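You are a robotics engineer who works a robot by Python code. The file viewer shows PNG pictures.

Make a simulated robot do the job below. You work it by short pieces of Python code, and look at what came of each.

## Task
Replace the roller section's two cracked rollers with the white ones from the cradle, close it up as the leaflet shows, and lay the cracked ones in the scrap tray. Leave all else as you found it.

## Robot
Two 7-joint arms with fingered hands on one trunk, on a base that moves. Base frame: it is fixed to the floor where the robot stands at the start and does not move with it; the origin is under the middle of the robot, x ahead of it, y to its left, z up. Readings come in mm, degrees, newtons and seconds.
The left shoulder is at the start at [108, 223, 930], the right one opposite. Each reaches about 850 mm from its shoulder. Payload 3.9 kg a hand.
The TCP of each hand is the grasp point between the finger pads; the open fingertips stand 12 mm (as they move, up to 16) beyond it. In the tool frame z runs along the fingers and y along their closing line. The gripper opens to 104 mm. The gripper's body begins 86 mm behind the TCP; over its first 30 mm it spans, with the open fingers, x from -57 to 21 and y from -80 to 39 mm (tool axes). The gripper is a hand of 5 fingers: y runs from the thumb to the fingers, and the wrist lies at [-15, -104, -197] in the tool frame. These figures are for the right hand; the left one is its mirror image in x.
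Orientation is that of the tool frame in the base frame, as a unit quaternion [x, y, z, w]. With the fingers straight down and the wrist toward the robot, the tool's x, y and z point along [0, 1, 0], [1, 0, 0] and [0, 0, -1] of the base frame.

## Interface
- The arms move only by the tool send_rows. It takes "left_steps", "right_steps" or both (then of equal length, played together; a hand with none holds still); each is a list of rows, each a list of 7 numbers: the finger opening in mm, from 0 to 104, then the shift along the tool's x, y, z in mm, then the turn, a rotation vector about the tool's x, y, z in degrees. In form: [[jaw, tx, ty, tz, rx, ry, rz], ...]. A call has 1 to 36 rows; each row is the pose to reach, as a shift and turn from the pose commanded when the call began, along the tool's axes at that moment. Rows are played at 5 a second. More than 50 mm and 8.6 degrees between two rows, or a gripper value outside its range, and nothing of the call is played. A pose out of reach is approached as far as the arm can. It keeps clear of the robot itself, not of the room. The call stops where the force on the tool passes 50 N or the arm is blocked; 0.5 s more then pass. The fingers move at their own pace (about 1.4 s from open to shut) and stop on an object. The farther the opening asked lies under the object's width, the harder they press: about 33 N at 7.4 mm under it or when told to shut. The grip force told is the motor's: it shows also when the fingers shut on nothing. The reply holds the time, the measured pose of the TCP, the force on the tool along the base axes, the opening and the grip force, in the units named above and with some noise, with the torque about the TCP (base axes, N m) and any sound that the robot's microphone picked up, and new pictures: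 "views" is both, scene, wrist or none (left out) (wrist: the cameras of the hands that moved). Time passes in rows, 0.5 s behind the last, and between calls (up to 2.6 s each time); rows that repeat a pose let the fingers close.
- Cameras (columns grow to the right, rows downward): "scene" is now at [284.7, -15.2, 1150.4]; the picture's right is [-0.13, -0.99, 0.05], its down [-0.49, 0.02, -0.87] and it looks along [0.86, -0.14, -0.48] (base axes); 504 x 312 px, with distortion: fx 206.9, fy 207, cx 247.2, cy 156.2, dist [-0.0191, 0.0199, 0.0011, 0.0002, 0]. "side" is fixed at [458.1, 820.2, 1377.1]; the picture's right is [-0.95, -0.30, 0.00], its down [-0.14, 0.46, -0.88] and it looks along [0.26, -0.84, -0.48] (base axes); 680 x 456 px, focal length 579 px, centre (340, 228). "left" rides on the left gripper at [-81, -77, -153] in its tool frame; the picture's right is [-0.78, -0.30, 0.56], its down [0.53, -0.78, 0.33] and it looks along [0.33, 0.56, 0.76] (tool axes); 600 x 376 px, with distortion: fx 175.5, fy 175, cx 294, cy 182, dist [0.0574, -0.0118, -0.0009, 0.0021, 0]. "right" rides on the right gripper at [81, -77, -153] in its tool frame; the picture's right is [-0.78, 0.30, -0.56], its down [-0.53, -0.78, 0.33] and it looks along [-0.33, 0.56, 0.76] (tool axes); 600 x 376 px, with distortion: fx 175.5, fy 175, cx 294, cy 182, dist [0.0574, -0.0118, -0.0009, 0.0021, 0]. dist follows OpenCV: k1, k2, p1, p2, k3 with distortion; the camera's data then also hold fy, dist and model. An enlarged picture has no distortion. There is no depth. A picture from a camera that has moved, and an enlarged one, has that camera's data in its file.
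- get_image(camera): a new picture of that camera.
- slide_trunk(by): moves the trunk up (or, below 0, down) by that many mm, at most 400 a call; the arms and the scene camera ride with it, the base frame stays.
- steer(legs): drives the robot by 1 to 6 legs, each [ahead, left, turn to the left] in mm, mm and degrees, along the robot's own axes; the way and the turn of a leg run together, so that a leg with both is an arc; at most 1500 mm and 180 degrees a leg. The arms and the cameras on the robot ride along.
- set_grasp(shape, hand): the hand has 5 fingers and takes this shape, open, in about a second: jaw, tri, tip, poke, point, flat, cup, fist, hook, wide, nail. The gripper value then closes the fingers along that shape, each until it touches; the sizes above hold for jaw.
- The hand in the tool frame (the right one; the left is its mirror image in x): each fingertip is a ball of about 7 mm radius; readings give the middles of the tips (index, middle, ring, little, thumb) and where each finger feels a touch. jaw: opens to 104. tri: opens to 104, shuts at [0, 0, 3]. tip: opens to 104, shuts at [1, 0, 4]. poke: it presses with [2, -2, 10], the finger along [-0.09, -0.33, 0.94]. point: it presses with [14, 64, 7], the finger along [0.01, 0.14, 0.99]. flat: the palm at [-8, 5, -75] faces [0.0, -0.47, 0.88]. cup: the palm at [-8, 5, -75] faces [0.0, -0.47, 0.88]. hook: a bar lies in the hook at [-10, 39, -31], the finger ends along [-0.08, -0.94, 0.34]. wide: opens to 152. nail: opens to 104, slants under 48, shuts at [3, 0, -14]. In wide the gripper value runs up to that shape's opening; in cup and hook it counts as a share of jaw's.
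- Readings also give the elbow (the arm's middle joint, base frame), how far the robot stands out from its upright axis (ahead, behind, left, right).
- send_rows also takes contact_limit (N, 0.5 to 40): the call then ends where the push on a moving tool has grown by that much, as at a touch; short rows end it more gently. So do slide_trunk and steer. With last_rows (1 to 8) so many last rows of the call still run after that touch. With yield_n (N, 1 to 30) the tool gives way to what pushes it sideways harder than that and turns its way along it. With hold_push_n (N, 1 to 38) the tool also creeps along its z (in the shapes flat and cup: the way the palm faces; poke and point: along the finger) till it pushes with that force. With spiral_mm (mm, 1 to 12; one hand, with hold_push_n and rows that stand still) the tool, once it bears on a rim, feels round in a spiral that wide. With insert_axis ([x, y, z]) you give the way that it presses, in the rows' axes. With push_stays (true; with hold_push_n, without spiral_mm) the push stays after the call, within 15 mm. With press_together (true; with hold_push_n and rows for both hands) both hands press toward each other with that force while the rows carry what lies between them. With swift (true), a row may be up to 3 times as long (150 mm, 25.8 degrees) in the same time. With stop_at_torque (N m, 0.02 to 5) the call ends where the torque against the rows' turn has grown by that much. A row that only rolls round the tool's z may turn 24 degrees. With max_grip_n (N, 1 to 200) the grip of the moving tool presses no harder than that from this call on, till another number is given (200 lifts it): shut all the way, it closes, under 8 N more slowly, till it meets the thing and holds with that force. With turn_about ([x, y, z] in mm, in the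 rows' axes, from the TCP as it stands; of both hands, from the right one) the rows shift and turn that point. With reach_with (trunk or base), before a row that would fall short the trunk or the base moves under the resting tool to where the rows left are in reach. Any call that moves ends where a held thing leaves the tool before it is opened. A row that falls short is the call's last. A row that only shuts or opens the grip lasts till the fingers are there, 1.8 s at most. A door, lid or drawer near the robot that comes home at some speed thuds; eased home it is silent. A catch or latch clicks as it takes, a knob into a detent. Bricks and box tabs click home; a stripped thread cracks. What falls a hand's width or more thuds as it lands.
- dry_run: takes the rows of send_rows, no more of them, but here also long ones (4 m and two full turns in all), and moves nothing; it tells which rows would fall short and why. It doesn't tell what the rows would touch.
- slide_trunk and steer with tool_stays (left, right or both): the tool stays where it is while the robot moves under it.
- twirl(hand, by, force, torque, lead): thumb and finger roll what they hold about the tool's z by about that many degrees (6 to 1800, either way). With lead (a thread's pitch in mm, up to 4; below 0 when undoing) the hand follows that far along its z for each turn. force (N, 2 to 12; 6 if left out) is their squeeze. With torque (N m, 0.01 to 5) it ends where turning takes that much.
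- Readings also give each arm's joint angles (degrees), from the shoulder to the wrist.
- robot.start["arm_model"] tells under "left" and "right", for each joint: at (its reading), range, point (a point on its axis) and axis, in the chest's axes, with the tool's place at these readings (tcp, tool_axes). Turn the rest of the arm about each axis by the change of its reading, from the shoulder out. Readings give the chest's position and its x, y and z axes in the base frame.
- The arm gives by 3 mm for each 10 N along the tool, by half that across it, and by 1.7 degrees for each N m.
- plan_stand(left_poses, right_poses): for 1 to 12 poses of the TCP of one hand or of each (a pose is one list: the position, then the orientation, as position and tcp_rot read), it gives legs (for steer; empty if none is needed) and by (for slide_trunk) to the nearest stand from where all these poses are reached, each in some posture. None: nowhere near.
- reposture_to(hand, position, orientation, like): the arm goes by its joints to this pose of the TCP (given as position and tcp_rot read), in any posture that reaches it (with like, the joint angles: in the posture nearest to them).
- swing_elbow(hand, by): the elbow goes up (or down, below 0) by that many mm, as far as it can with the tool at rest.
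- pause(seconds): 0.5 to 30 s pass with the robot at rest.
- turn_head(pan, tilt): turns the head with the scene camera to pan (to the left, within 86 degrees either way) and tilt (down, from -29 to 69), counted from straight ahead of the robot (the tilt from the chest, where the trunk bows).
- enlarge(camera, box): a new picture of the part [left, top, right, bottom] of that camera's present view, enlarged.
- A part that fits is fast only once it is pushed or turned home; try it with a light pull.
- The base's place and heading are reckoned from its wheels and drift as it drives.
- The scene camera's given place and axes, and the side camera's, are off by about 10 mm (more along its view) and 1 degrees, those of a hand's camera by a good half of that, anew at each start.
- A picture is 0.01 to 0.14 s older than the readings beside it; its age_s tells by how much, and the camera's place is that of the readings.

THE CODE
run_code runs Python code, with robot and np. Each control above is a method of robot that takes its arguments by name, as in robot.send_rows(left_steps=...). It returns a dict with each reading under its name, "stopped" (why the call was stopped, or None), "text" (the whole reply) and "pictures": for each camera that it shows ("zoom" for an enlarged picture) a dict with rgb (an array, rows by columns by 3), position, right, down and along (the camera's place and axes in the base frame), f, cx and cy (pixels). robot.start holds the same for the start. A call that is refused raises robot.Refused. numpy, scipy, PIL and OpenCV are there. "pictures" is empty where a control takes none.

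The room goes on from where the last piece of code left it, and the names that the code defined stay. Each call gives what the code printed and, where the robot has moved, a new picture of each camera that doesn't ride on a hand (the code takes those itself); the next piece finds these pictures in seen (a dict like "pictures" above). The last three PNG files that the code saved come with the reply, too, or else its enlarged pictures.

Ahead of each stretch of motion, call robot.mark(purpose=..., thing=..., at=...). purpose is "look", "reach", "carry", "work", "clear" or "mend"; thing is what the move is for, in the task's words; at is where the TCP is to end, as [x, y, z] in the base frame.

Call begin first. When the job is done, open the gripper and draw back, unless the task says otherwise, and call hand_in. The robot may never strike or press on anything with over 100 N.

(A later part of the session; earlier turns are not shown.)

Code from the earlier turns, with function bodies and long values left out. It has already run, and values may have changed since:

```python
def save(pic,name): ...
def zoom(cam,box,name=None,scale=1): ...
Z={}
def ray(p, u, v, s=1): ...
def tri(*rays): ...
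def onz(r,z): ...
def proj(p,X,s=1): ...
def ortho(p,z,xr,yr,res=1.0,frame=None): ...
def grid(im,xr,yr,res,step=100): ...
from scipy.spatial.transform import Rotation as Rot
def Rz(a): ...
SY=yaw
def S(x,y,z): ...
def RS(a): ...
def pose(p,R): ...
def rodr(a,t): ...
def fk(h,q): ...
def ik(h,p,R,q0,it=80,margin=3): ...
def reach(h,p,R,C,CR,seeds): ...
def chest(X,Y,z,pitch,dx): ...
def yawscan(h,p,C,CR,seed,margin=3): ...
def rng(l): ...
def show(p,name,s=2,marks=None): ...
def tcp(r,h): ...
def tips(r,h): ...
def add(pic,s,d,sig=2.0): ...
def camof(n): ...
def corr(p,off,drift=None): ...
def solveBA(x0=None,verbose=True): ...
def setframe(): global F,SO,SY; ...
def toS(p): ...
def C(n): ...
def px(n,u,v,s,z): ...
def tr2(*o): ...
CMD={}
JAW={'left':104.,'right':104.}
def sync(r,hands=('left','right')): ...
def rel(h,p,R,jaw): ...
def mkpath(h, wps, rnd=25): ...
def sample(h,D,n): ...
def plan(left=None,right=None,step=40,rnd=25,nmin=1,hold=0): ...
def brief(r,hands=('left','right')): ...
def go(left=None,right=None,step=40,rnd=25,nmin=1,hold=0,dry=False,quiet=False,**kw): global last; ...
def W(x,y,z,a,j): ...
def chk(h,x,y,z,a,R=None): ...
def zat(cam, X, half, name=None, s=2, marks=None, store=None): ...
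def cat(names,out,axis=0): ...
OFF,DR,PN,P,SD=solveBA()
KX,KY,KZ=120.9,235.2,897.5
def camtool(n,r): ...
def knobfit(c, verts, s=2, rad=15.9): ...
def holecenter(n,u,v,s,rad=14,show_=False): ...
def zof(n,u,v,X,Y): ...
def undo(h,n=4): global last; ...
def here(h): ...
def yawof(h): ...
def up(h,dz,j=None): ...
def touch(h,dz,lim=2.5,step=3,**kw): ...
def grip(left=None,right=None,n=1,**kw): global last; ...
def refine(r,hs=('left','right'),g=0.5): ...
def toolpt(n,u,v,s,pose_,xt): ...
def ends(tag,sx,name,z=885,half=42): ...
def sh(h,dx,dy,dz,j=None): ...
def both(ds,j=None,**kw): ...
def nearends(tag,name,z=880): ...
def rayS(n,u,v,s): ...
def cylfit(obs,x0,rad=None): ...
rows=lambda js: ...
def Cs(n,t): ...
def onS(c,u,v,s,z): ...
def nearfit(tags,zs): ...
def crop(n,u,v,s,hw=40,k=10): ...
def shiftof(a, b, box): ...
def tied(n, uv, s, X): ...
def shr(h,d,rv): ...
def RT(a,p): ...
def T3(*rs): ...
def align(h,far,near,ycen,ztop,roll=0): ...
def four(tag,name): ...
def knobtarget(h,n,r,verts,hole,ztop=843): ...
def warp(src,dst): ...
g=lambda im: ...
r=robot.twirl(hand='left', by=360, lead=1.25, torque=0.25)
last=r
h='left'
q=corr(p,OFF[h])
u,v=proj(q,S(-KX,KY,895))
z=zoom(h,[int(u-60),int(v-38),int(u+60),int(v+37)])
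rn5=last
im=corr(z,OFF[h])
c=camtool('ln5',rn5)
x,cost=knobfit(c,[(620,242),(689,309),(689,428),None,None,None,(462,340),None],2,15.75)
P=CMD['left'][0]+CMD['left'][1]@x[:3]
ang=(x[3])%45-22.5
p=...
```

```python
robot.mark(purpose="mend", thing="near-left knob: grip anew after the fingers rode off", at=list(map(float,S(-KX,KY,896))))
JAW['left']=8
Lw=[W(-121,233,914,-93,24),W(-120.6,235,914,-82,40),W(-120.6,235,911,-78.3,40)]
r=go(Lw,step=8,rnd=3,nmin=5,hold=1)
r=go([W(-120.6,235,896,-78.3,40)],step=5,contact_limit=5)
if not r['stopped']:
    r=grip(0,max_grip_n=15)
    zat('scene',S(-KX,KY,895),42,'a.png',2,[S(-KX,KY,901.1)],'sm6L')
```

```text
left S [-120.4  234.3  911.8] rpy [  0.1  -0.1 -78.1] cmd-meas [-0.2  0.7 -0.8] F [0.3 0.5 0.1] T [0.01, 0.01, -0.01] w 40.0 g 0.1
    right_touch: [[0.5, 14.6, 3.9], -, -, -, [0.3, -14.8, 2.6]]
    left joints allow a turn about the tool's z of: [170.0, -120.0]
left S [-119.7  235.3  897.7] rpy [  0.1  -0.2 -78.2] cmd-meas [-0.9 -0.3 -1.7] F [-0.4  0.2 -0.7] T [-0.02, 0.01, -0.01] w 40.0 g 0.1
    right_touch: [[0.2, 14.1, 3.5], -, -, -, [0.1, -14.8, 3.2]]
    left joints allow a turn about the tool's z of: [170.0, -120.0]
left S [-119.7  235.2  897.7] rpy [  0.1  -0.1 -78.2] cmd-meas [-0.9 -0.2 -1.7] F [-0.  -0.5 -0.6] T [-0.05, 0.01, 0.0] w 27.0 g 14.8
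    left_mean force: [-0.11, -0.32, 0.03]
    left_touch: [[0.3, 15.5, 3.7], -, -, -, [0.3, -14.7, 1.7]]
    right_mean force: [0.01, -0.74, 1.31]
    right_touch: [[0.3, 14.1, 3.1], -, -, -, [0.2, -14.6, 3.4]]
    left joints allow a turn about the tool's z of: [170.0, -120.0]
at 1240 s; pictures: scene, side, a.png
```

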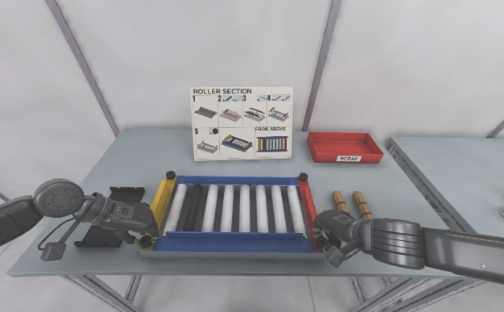

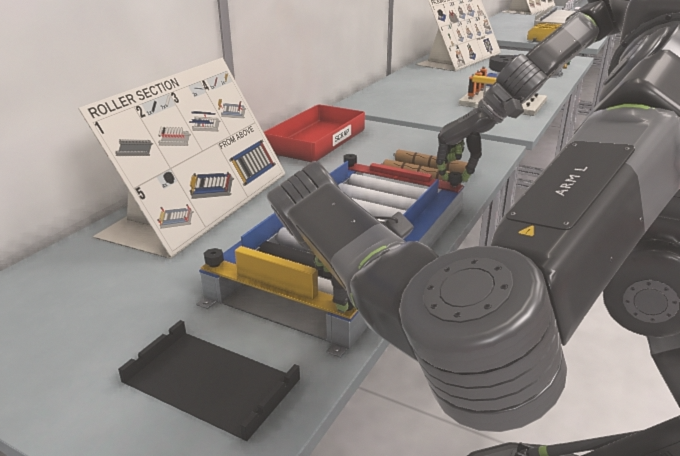

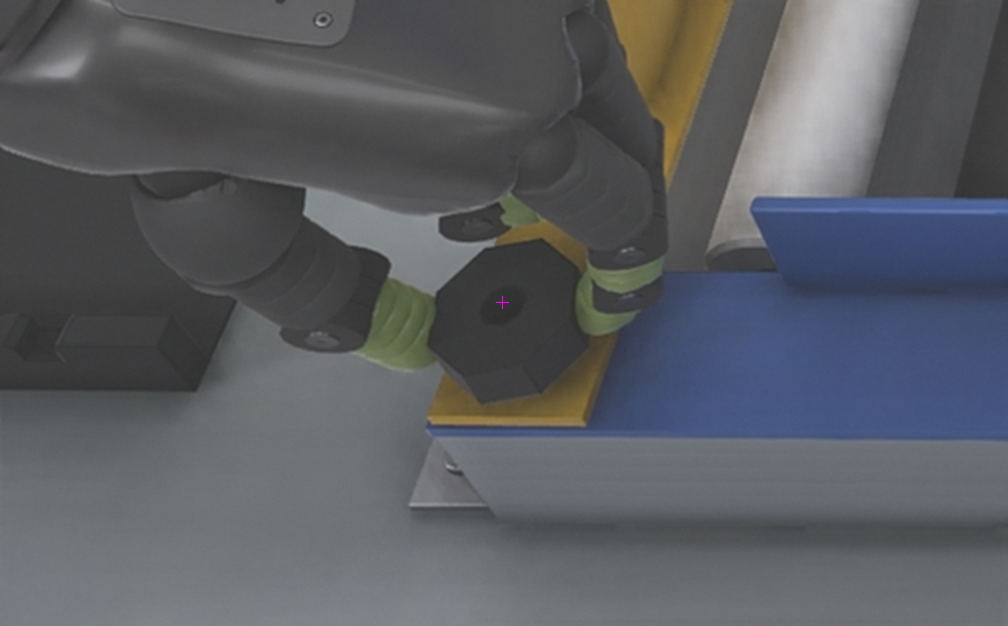

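```python
robot.mark(purpose="work", thing="near-left knob", at=list(map(float,S(-KX,KY,897))))
r=robot.send_rows(left_steps=[[0,0,0,0,0,0,2.5*(i+1)] for i in range(16)],stop_at_torque=0.25);last=r
sync(r,['left']);brief(r,['left'])
zat('scene',S(-KX,KY,895),42,'a.png',2,[S(-KX,KY,901.1)],'sm7L')
```

```text
STOPPED: stopped in row 7 (left hand): the torque grew by the amount asked; the commanded pose is now the measured one
left S [-119.2  236.   896.4] rpy [  0.5  -0.2 -91.1] cmd-meas [0. 0. 0.] F [ 2.1 -0.9 -0.6] T [-0.0, -0.03, 0.21] w 25.7 g 15.2
    left_touch: [[-0.4, 14.8, 4.2], -, -, -, [-2.9, -14.7, 1.6]]
    right_touch: [[-0.5, 14.2, 4.2], -, -, -, [-0.2, -16.6, 2.3]]
    left joints allow a turn about the tool's z of: [150.0, -130.0]
    stopped in row 7 (left hand): the torque grew by the amount asked; the commanded pose is now the measured one
at 1242 s; pictures: scene, side, a.png
```

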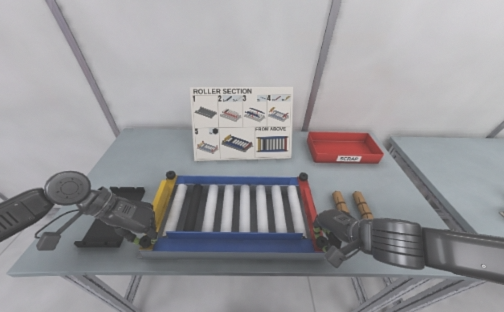

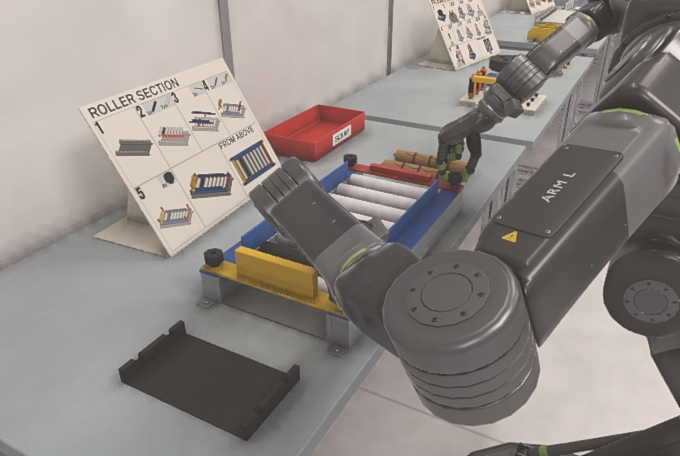

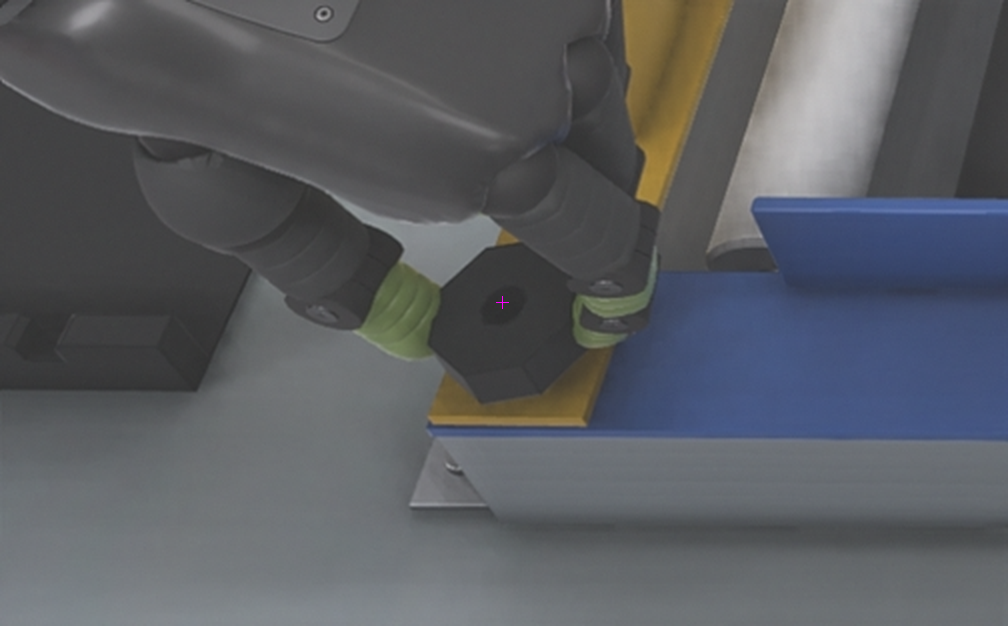

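```python
zat('scene',S(330,-440,850),55,'a.png',2,None,'sT')
zat('side',S(330,-440,850),65,'b.png',1.5,None,'dT')
```

```text
at 1242 s; pictures: a.png, b.png
```

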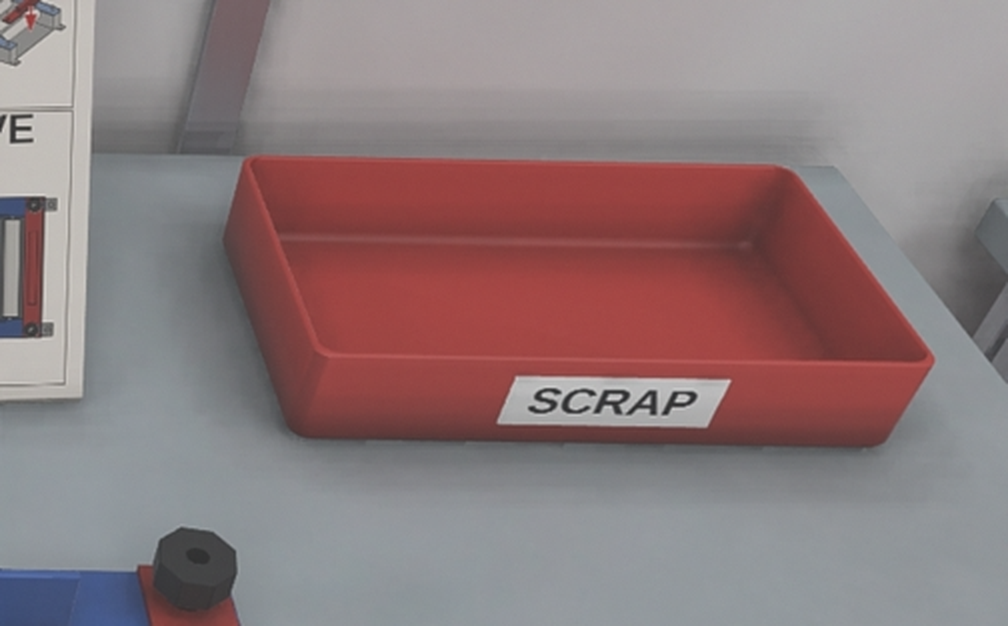

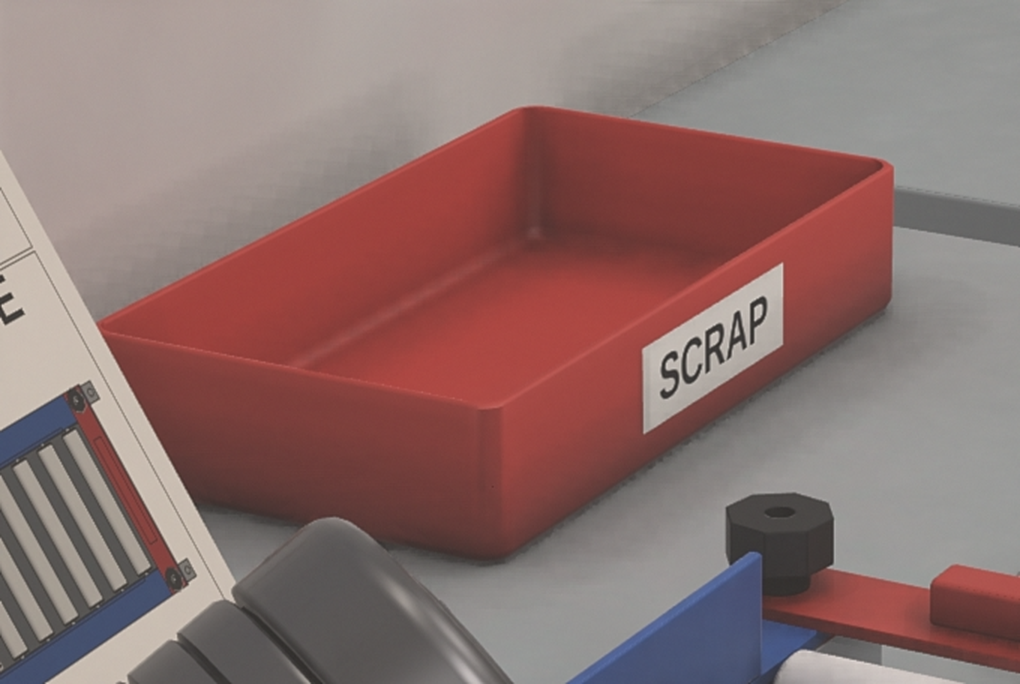

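```python
cs=Cs('sT',np.zeros(3));cd=Cs('dT',np.zeros(3))
cor={}
for nm,a,b in(('NL',(322,355),(490,408)),('NR',(934,359),(890,165)),('FR',(789,167),(530,106)),('FL',(248,157),(100,326)),('labTL',(515,376),(644,349)),('labTR',(731,379),(782,263)),('labBL',(497,423),(644,433)),('labBR',(711,427),(783,346)),('knob',(197,556),(780,512))):
    cor[nm]=T3(ray(cs,*a,2),ray(cd,*b,1.5));print(nm,cor[nm])
for uv in[(300,436),(880,446)]: print(onS(cs,*uv,2,821))
for uv in[(490,562),(888,306)]: print(onS(cd,*uv,1.5,821))
print('floor corner',T3(ray(cs,745,246,2),ray(cd,535,238,1.5)))
for z in(878,880):print([onS(cs,*uv,2,z) for uv in[(322,355),(934,359),(789,167),(248,157)]])
```

```text
NL (array([ 272.4, -328. ,  874.5]), [0.71, 0.71])
NR (array([ 273.5, -610.9,  875.8]), [0.62, 0.62])
FR (array([ 424.2, -609.6,  876.8]), [0.24, 0.24])
FL (array([ 421.6, -326.6,  878.5]), [0.3, 0.3])
labTL (array([ 267.5, -417.7,  867.1]), [0.01, 0.01])
labTR (array([ 268.7, -518.4,  866.5]), [0.05, 0.05])
labBL (array([ 268.5, -419.1,  836.9]), [0.19, 0.19])
labBR (array([ 270.1, -522. ,  834.9]), [0.0, 0.0])
knob (array([ 120.2, -234.1,  901.1]), [0.19, 0.19])
[ 274.  -331.2  821. ]
[ 273.7 -610.5  821. ]
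[ 276.5 -331.1  821. ]
[ 274.1 -613.1  821. ]
floor corner (array([ 420.7, -605. ,  827.3]), [0.49, 0.49])
[array([ 267.3, -325.9,  878. ]), array([ 271.8, -609. ,  878. ]), array([ 422.9, -608.5,  878. ]), array([ 422.8, -326.9,  878. ])]
[array([ 265. , -324.8,  880. ]), array([ 269.5, -606.9,  880. ]), array([ 420. , -606.4,  880. ]), array([ 419.9, -325.9,  880. ])]
at 1242 s; pictures: none, as the robot has not moved
```

```python
def pose(x,y,z,R): return list(map(float,S(x,y,z)))+list(map(float,Rot.from_matrix(R).as_quat()))
for pit in(0,12):
    ps=[pose(0,-360,843,RS(-90)),pose(0,-433,843,RS(-90)),pose(376,-450,847,RT(0,pit)),pose(376,-450,915,RT(0,pit)),pose(320,-450,847,RS(0))]
    q=robot.plan_stand(right_poses=ps);print(pit,q['text'])
print(toS(S(0,0,0)+RT(0,12)@np.array([-15,-104,-197.])))
p=robot.get_image(camera='side')['pictures']['side'];Z['dfull']=p
show(corr(p,OFF['side'],DR),'a.png',2,[S(x,y,820) for x in(-172,) for y in(-14,76,-104)]+[S(x,76,820) for x in(-272,-372,-472)])
```

```text
0 legs: [[225.0, -75.0, 0.0], [0.0, 0.0, 15.0]]
by: 0.0
12 legs: [[225.0, -150.0, 0.0], [0.0, 0.0, 15.0]]
by: 0.0
[-60.8 -15.  214.3]
at 1242 s; pictures: scene, side, a.png
```

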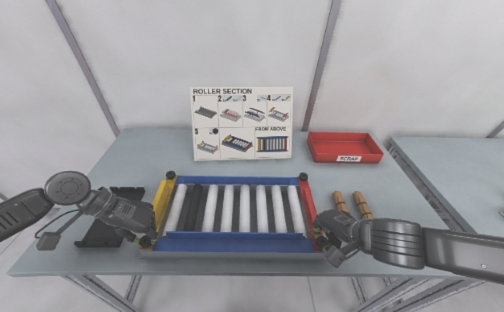

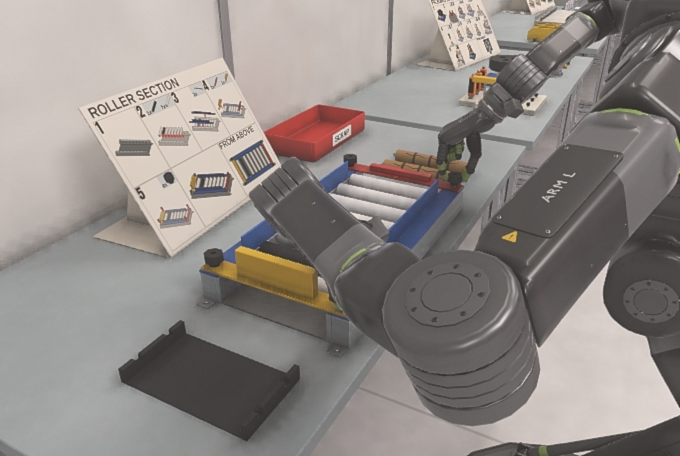

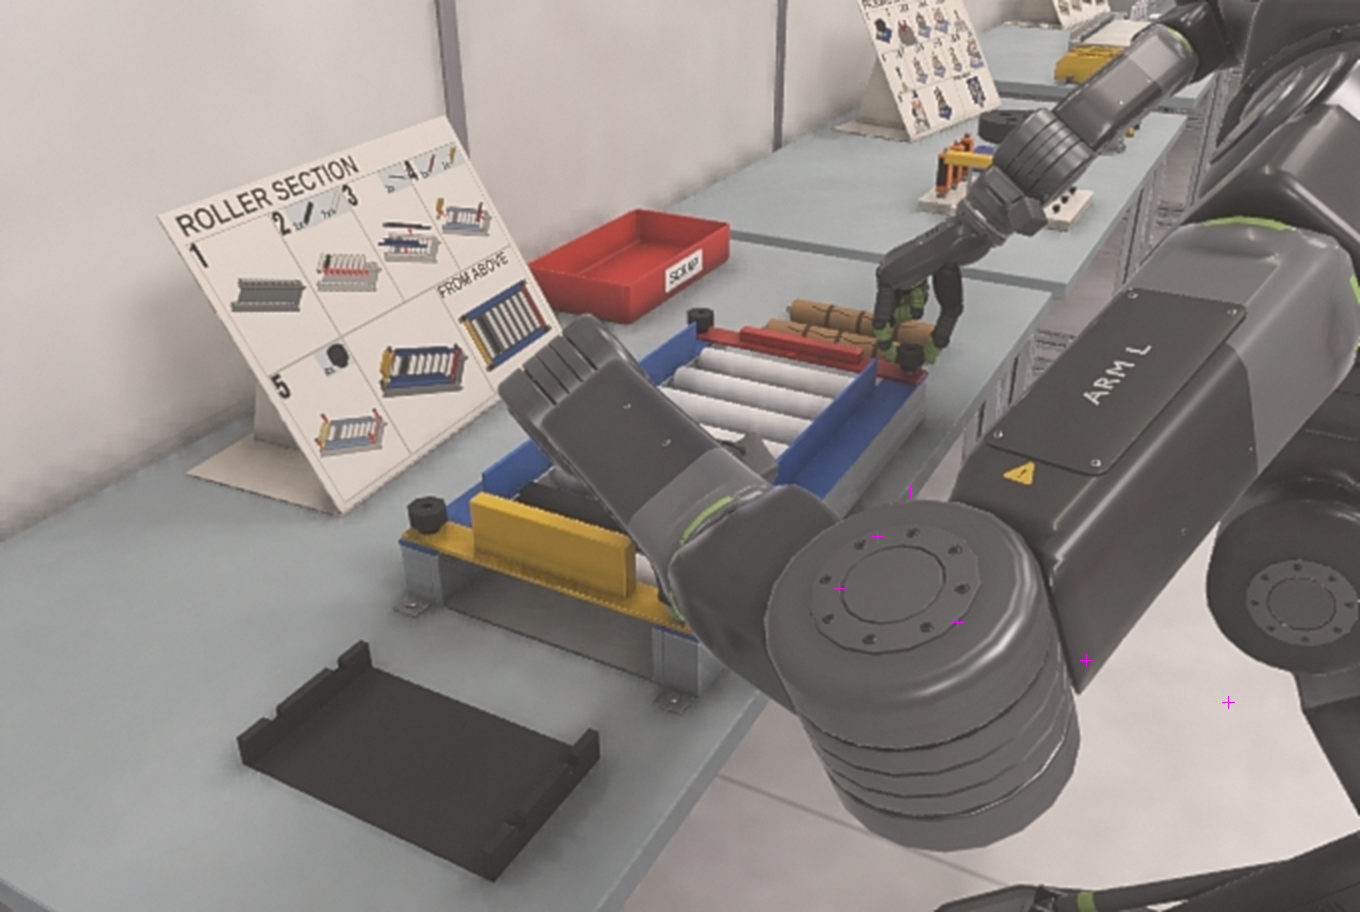

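```python
robot.mark(purpose="work", thing="near-right knob", at=list(map(float,S(-KX,-KY,897))))
r=robot.twirl(hand='right', by=1800, lead=1.25, torque=0.25);last=r
sync(r,['right']);brief(r,['right'])
zat('scene',S(-KX,-KY,895),42,'a.png',2,[S(-KX,-KY,901.1)],'sm8R')
h='right';p=robot.get_image(camera=h)['pictures'][h];q=corr(p,OFF[h])
u,v=proj(q,S(-KX,-KY,895))
z=zoom(h,[int(u-60),int(v-38),int(u+60),int(v+37)]);Z['rn8']=z;rn8=last
im=corr(z,OFF[h]);im['rgb']=g(z['rgb']);show(im,h+'.png',2,[S(-KX,-KY,901.1)])
zat('side',S(-KX,-KY,892),30,'b.png',1.5,[S(-KX,-KY,901.1)],'dm8R')
```

```text
right S [-109.9 -247.3  898. ] rpy [   0.8   -0.2 -140.4] cmd-meas [0. 0. 0.] F [-0.1  0.1  0.3] T [-0.02, -0.0, -0.01] w 36.2 g 0.2
    left_mean force: [-3.38, -0.39, -0.02]
    left_touch: [[-1.2, 15.6, 4.0], -, -, -, [0.8, -14.9, 3.1]]
    right_mean force: [-0.11, -1.19, 0.0]
    fingers rolled: 1423.0
    strokes: 33
at 1331 s; pictures: scene, side, a.png, right.png, b.png
```

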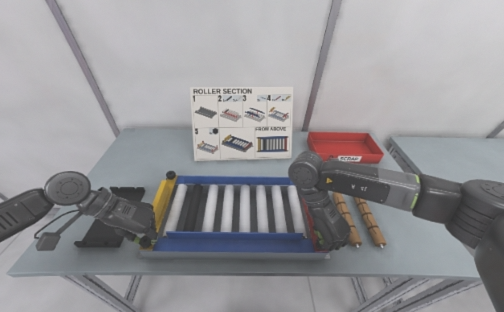

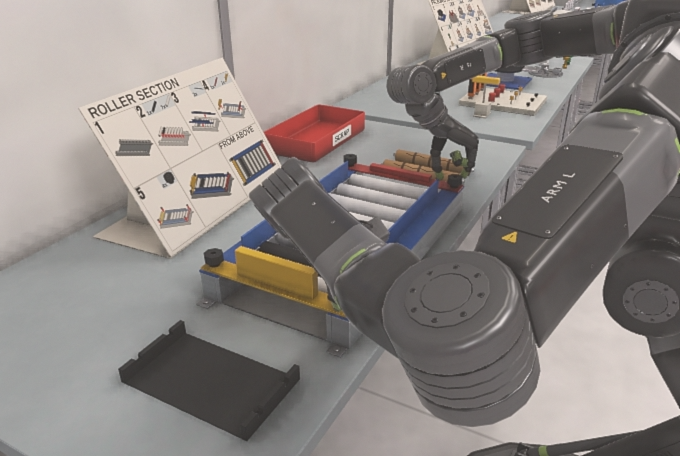

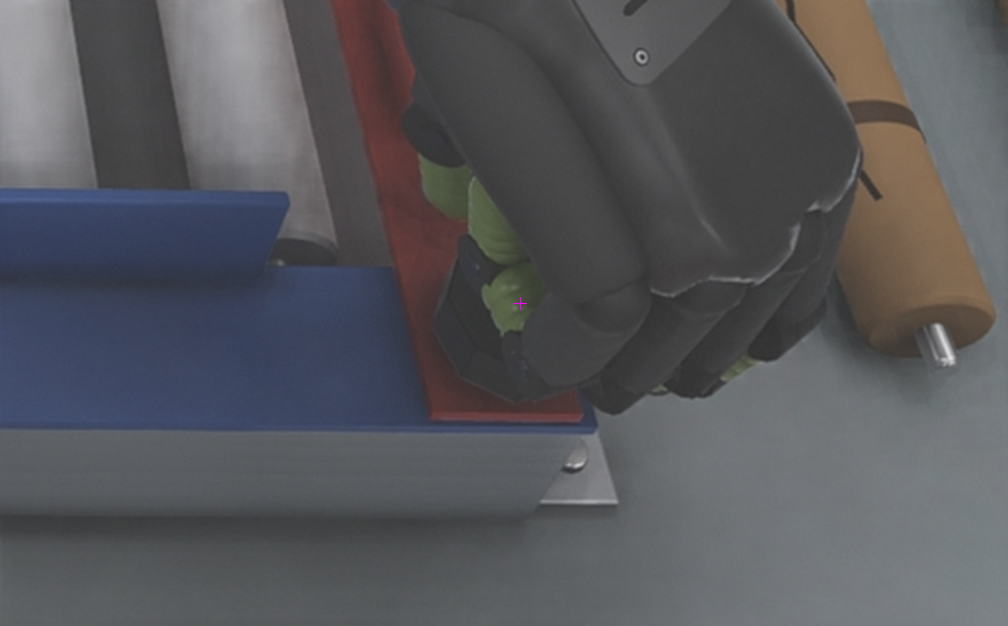

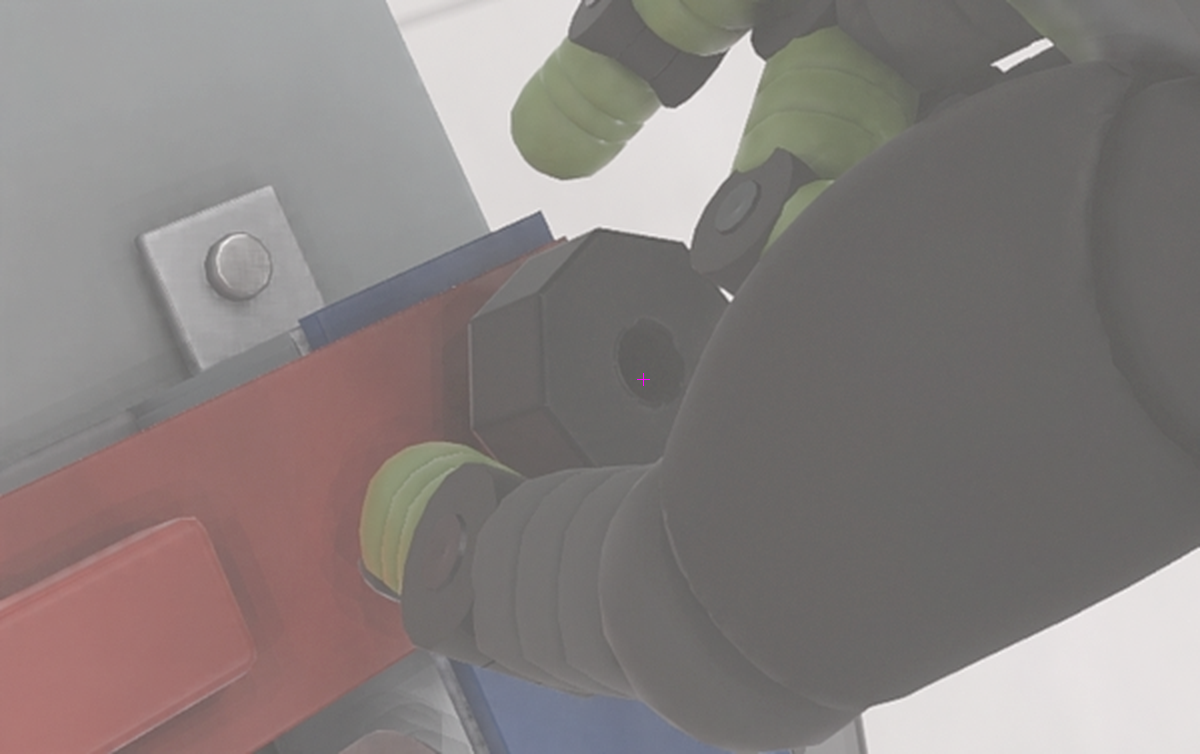

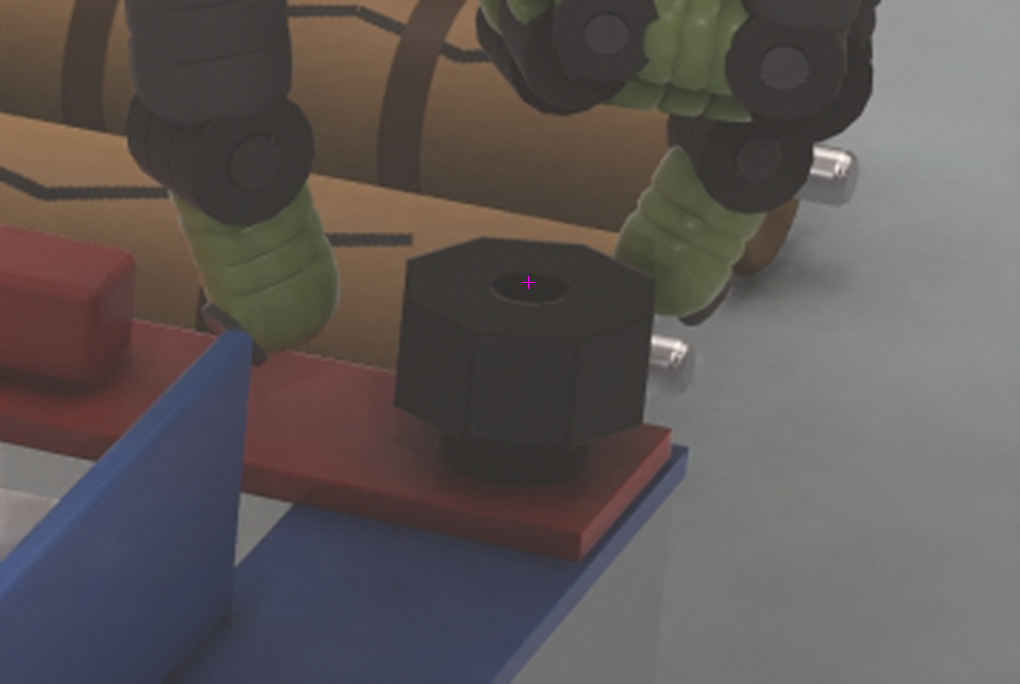

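```python
c=Cs('rn8',np.zeros(3));hc=onS(c,652,362,2,901.1);print(hc)
for uv in[(685,243),(603,228),(541,291),(547,404)]:
    p=onS(c,*uv,2,901.1);print(p,np.degrees(np.arctan2(*(p-hc)[1::-1]))%45,np.linalg.norm(p-hc))
print(last['right_joint angles'],last['right_fingertips'])
for a in(-140,-110,-90): chk('right',-KX,-KY,897,a)
```

```text
[-123.  -236.4  901.1]
[-135.1 -246.5  901.1] 39.98636550351708 15.69533768286102
[-124.7 -252.1  901.1] 38.890466357511244 15.768452621440408
[-113.  -248.8  901.1] 38.937381500711425 15.938981183861403
[-107.5 -237.9  901.1] 39.50754519173519 15.581776588019487
[74.0, 38.3, -91.3, 99.7, -90.4, 115.3, 25.4] [[0.1, 25.0, 3.6], [-8.4, -3.7, -47.5], [-25.3, -6.5, -55.6], [-35.6, -7.4, -61.7], [0.0, -26.0, 3.3]]
right (-120.9, -235.2, 897, -140) err 0.0 [77.0, 37.0, -96.0, 101.0, -87.0, 112.0, 27.0]
right (-120.9, -235.2, 897, -110) err 0.0 [81.0, 36.0, -103.0, 110.0, -99.0, 112.0, 7.0]
right (-120.9, -235.2, 897, -90) err 0.0 [83.0, 37.0, -107.0, 118.0, -110.0, 111.0, -6.0]
at 1331 s; pictures: none, as the robot has not moved
```

```python
robot.mark(purpose="mend", thing="near-right knob: grip anew after the fingers slid off", at=list(map(float,S(-122,-236,897))))
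JAW['right']=38
r=go(None,[W(-117,-241,897,-134,42),W(-122.3,-235.8,896.5,-118.2,42)],step=6,rnd=4,nmin=5,contact_limit=5)
if not r['stopped']:
    r=grip(None,0,max_grip_n=15)
    h='right';p=robot.get_image(camera=h)['pictures'][h];q=corr(p,OFF[h])
    u,v=proj(q,S(-KX,-KY,895))
    z=zoom(h,[int(u-60),int(v-38),int(u+60),int(v+37)]);Z['rn9']=z
    im=corr(z,OFF[h]);im['rgb']=g(z['rgb']);show(im,h+'.png',1.5,[S(-KX,-KY,901.1)])
```

```text
right S [-122.4 -235.3  895.3] rpy [  -0.2    0.2 -118.2] cmd-meas [ 0.1 -0.5  1.2] F [-0.6  0.9  0.1] T [-0.02, -0.02, -0.01] w 41.0 g 0.0
    left_touch: [[-1.0, 15.9, 3.4], -, -, -, [1.0, -14.9, 3.0]]
    right joints allow a turn about the tool's z of: [180.0, -160.0]
right S [-122.2 -235.5  895. ] rpy [  -0.1    0.1 -118.2] cmd-meas [-0.1 -0.3  1.5] F [0.  0.4 0.2] T [0.01, -0.01, 0.0] w 25.9 g 14.7
    left_mean force: [-2.49, -0.47, -0.08]
    left_touch: [[-0.8, 16.2, 4.5], -, -, -, [0.5, -15.2, 2.2]]
    right_mean force: [0.16, -0.06, 0.18]
    right_touch: [[0.0, 12.6, 4.2], -, -, -, [0.2, -16.0, 3.0]]
    right joints allow a turn about the tool's z of: [180.0, -160.0]
at 1338 s; pictures: scene, side, right.png
```

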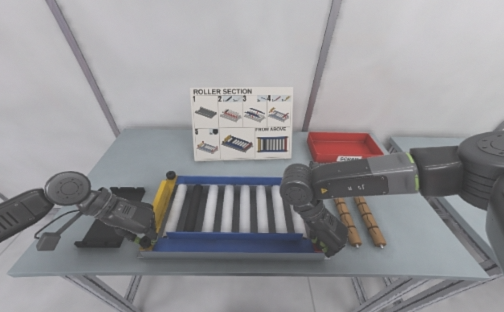

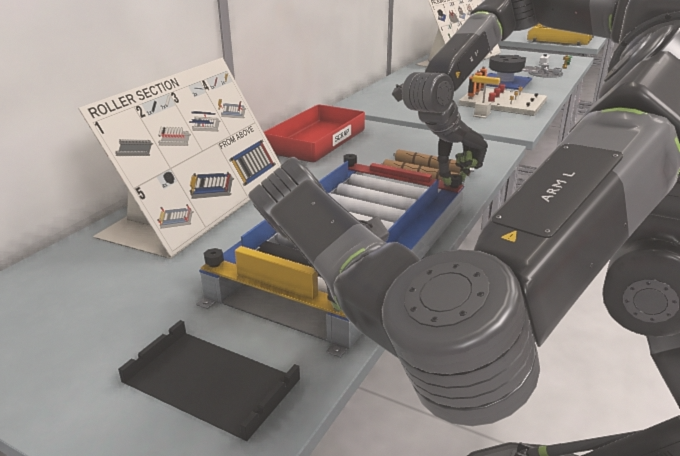

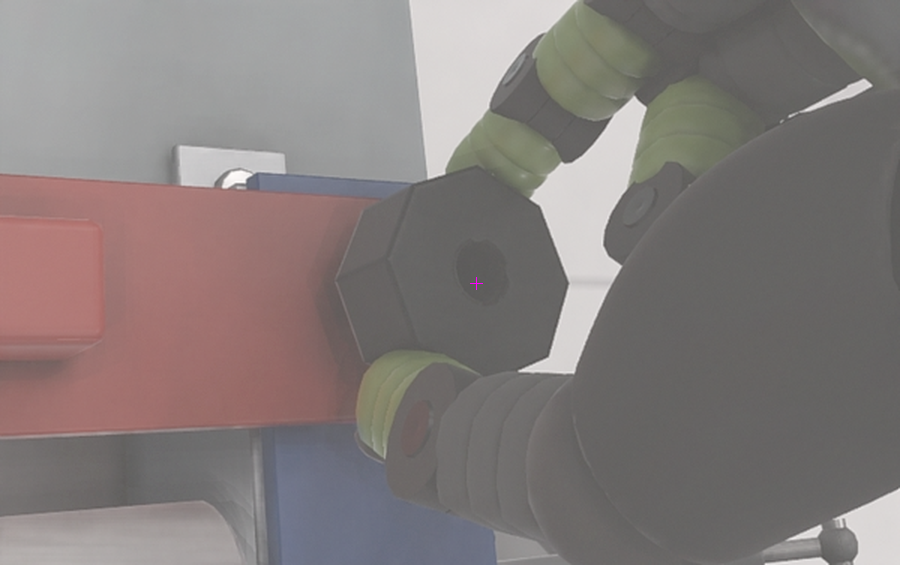

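```python
robot.mark(purpose="work", thing="near-right knob", at=list(map(float,S(-122,-236,896))))
r=robot.send_rows(right_steps=[[0,0,0,0,0,0,2.5*(i+1)] for i in range(14)],stop_at_torque=0.25);last=r
sync(r,['right']);brief(r,['right'])
h='right';p=robot.get_image(camera=h)['pictures'][h];q=corr(p,OFF[h])
u,v=proj(q,S(-KX,-KY,895))
z=zoom(h,[int(u-60),int(v-38),int(u+60),int(v+37)]);Z['rn10']=z
im=corr(z,OFF[h]);im['rgb']=g(z['rgb']);show(im,h+'.png',1.5,[S(-KX,-KY,901.1)])
zat('scene',S(0,-395,836),48,'a.png',2,None,'sC')
zat('side',S(0,-395,836),55,'b.png',1.5,None,'dC')
```

```text
STOPPED: stopped in row 8 (right hand): the torque grew by the amount asked; the commanded pose is now the measured one
right S [-122.5 -235.4  895.3] rpy [   0.3   -0.3 -134.1] cmd-meas [0. 0. 0.] F [ 1.  -0.9  0.6] T [0.02, -0.02, 0.29] w 24.2 g 14.9
    left_touch: [[-1.6, 16.4, 4.2], -, -, -, [1.4, -15.2, 2.7]]
    right_touch: [[1.1, 12.5, 4.1], -, -, -, [-1.7, -17.2, 3.3]]
    right joints allow a turn about the tool's z of: [160.0, -180.0]
    stopped in row 8 (right hand): the torque grew by the amount asked; the commanded pose is now the measured one
at 1341 s; pictures: scene, side, right.png, a.png, b.png
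```

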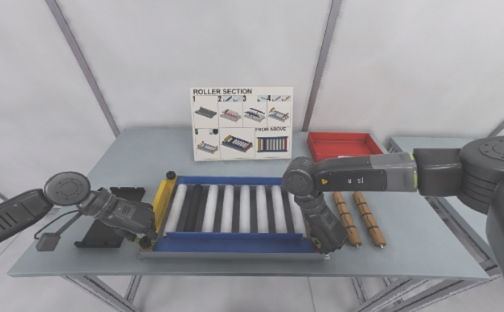

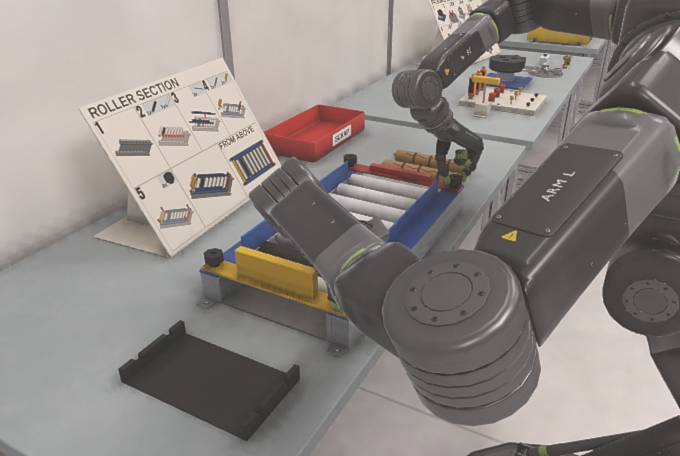

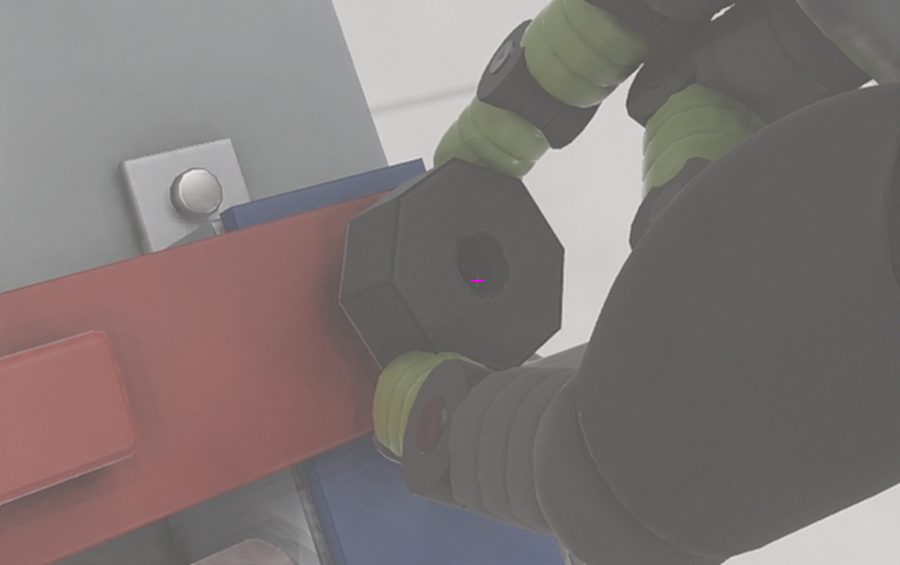

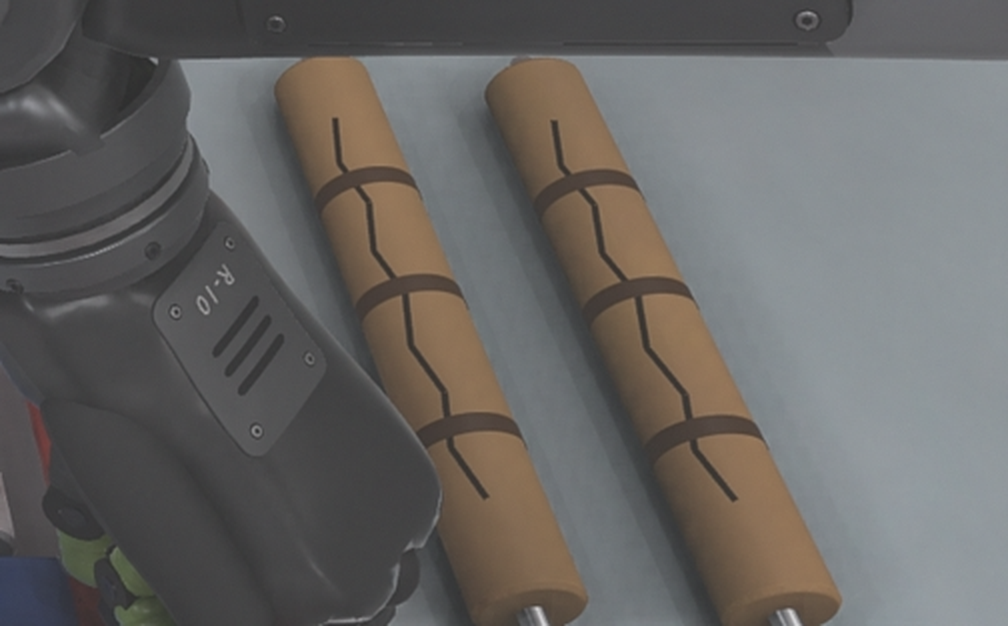

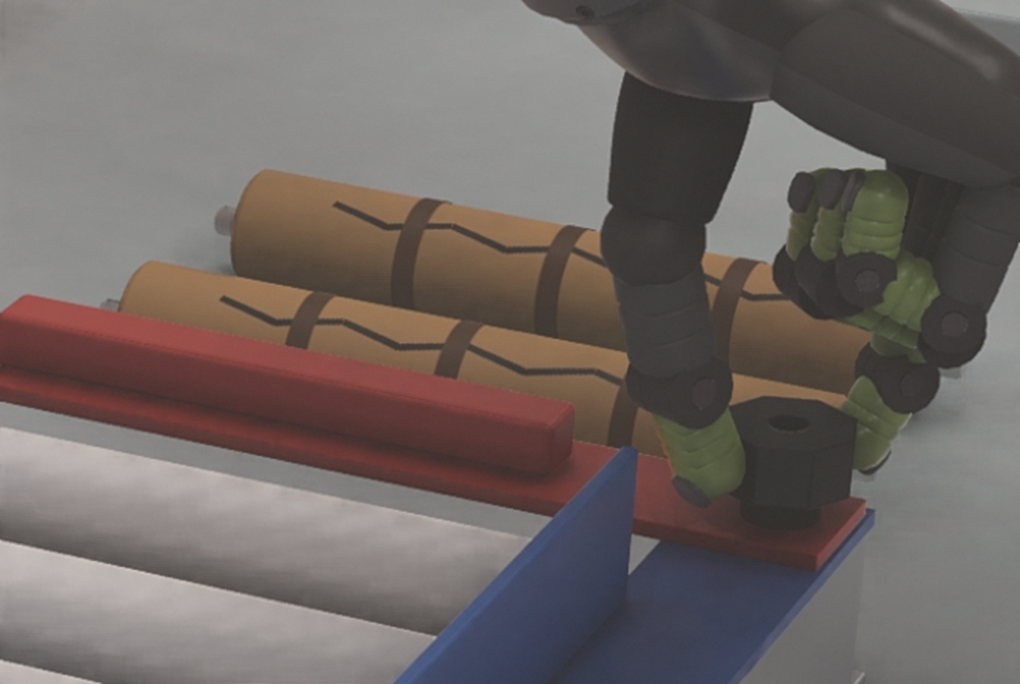

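```python
c=Cs('sC',np.zeros(3))
def axis_from(c,l1,l2,r1,r2,s,z=836):
    out=[]
    for a,b in((l1,r1),(l2,r2)):
        o,d1=ray(c,*a,s);o,d2=ray(c,*b,s);d=d1+d2;d/=np.linalg.norm(d);out.append(toS(onz((o,d),z)))
    return out
print(axis_from(c,(276,96),(468,600),(372,82),(584,592),2))
print(axis_from(c,(487,100),(720,606),(582,76),(840,598),2))
print('near end centres',onS(c,528,608,2,836),onS(c,781,611,2,836))
print('mid bands',onS(c,418,281,2,852),onS(c,650,285,2,852))
Cc0=np.array(last['chest position']);CR0=np.array(last['chest axes']).T;B0=np.r_[last['robot x, y, heading'][:2],0]
def standchk(dx,dy,dth,dz=0,verbose=True):
    Rr=Rz(dth);Cc=B0+Rz(SY)@np.array([dx,dy,0.])+Rr@(Cc0-B0)+[0,0,dz];CR=Rr@CR0
    q=np.array(last['right_joint angles']);res=[]
    for nm,P,R in(('pick2',(0,-433,843),RS(-90)),('up',(0,-433,920),RS(-90)),('mid',(190,-450,925),RS(-45)),('over',(378,-450,915),RT(0,PIT)),('put',(378,-450,847),RT(0,PIT)),('put2',(320,-450,847),RS(0))):
        q,e=ik('right',CR.T@(S(*P)-Cc),CR.T@R,q,it=200);res.append((nm,round(e,1),q.round().astype(int).tolist()))
    print((dx,dy,dth,dz));[print('   ',x) for x in res]
PIT=-8
for s in[(180,-80,0),(180,-60,15),(150,-120,15),(200,0,10),(130,-100,25)]: standchk(*s)
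```

```text
[array([  90.4, -362.9,  836. ]), array([ -90.8, -362.5,  836. ])]
[array([  92.2, -438. ,  836. ]), array([ -91.8, -435.8,  836. ])]
near end centres [ -94.3 -361.8  836. ] [ -94.4 -435.   836. ]
mid bands [   2.8 -359.4  852. ] [   2.5 -433.   852. ]
(180, -80, 0, 0)
    ('pick2', np.float64(0.1), [92, 53, -134, 127, -124, 93, -7])
    ('up', np.float64(0.3), [104, 59, -131, 134, -115, 100, -12])
    ('mid', np.float64(0.2), [108, 55, -133, 109, -129, 69, -67])
    ('over', np.float64(0.2), [101, 36, -143, 63, -93, 13, -135])
    ('put', np.float64(0.3), [91, 32, -143, 54, -97, 7, -131])
    ('put2', np.float64(0.0), [97, 38, -144, 68, -99, 15, -130])
(180, -60, 15, 0)
    ('pick2', np.float64(0.2), [93, 79, -142, 135, -133, 94, -6])
    ('up', np.float64(10.4), [105, 88, -135, 141, -123, 107, -18])
    ('mid', np.float64(0.2), [110, 86, -132, 119, -138, 77, -75])
    ('over', np.float64(0.2), [107, 66, -140, 78, -118, 20, -124])
    ('put', np.float64(0.2), [91, 63, -132, 71, -132, 14, -110])
    ('put2', np.float64(0.1), [102, 67, -143, 81, -120, 19, -120])
(150, -120, 15, 0)
    ('pick2', np.float64(0.2), [91, 63, -136, 131, -122, 94, 3])
    ('up', np.float64(0.0), [103, 70, -133, 139, -113, 104, -3])
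    ('mid', np.float64(0.0), [111, 70, -135, 115, -132, 77, -64])
    ('over', np.float64(0.1), [105, 55, -141, 74, -120, 21, -113])
    ('put', np.float64(0.3), [91, 53, -135, 67, -132, 17, -102])
    ('put2', np.float64(0.2), [100, 56, -143, 79, -122, 21, -109])
(200, 0, 10, 0)
    ('pick2', np.float64(0.0), [97, 88, -143, 132, -140, 92, -21])
    ('up', np.float64(0.0), [108, 100, -135, 141, -135, 106, -36])
    ('mid', np.float64(0.0), [110, 88, -130, 115, -138, 71, -84])
    ('over', np.float64(0.2), [106, 63, -143, 71, -93, 13, -149])
    ('put', np.float64(0.3), [94, 57, -143, 63, -95, 4, -143])
    ('put2', np.float64(0.1), [101, 64, -144, 75, -97, 14, -145])
(130, -100, 25, 0)
    ('pick2', np.float64(0.1), [93, 82, -140, 133, -128, 94, -2])
    ('up', np.float64(3.4), [105, 92, -133, 141, -121, 109, -12])
    ('mid', np.float64(0.0), [108, 91, -128, 117, -137, 80, -74])
    ('over', np.float64(0.1), [104, 74, -134, 76, -119, 24, -125])
    ('put', np.float64(0.2), [90, 69, -131, 69, -131, 15, -108])
    ('put2', np.float64(0.2), [100, 75, -139, 80, -120, 23, -120])
at 1341 s; pictures: none, as the robot has not moved
```

```python
robot.mark(purpose="clear", thing="near knobs", at=list(map(float,S(-260,380,1000))))
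r=grip(42,42)
sync(r);
Lw=[up('left',45,42),W(-170,300,985,-82,42),W(-255,375,1000,-70,42)]
Rw=[up('right',42,42),W(-70,-300,950,-112,42),W(-5,-358,935,-92,42)]
d=go(Lw,Rw,step=30,dry=True)
if 'every row' in d['text']:
    r=go(Lw,Rw,step=30)
    robot.mark(purpose="reach", thing="first cracked roller", at=list(map(float,S(1,-361,843))))
    r=robot.set_grasp(shape='tri',hand='right');last=r;JAW['right']=104;brief(r,['right'])
    four('z','a.png')
    zat('scene',S(0,0,880),115,'b.png',2,None,'sAll')
```

```text
left S [-119.9  235.1  896.1] rpy [  0.4  -0.4 -91.3] cmd-meas [0.7 1.  0.3] F [-1.   0.1  0. ] T [-0.05, 0.0, 0.0] w 42.9 g 0.1
right S [-122.4 -234.9  895.5] rpy [   0.2   -0.4 -134.8] cmd-meas [-0.1 -0.4 -0.2] F [-0.8 -0.3  0. ] T [-0.02, 0.04, 0.0] w 42.3 g 0.1
    left_mean force: [-0.31, -0.34, 0.25]
    right_mean force: [0.03, -0.27, -0.06]
    left joints allow a turn about the tool's z of: [150.0, -130.0]
    right joints allow a turn about the tool's z of: [160.0, -180.0]
12 rows: every row is in reach
left fingertips at the last pose, as now bent (base frame): [[546.0, 315.0, 997.0], [550.0, 349.0, 1048.0], [565.0, 354.0, 1056.0], [576.0, 357.0, 1063.0], [537.0, 373.0, 998.0]]
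right fingertips at the last pose, as now bent (base frame): [[638.0, -452.0, 932.0], [637.0, -419.0, 984.0], [621.0, -412.0, 991.0], [611.0, -409.0, 998.0], [651.0, -397.0, 933.0]]
left S [-254.8  375.  1000.7] rpy [ -0.1  -0.1 -70. ] cmd-meas [-0.2  0.  -0.7] F [-0.3  0.1  0. ] T [-0.01, 0.03, 0.0] w 42.9 g 0.1
right S [  -5.1 -359.8  938.3] rpy [  0.3   0.3 -92.1] cmd-meas [ 0.1  1.8 -3.3] F [0.6 0.8 0.1] T [-0.02, -0.0, -0.02] w 42.3 g 0.1
    left joints allow a turn about the tool's z of: [100.0, -50.0]
    right joints allow a turn about the tool's z of: [230.0, -110.0]
right S [  -5.1 -359.8  938.4] rpy [  0.3   0.3 -92.1] cmd-meas [ 0.1  1.8 -3.4] F [-0.3  0.3  0.6] T [-0.02, 0.02, -0.01] w 100.9 g 0.0
at 1347 s; pictures: scene, side, a.png, b.png
```

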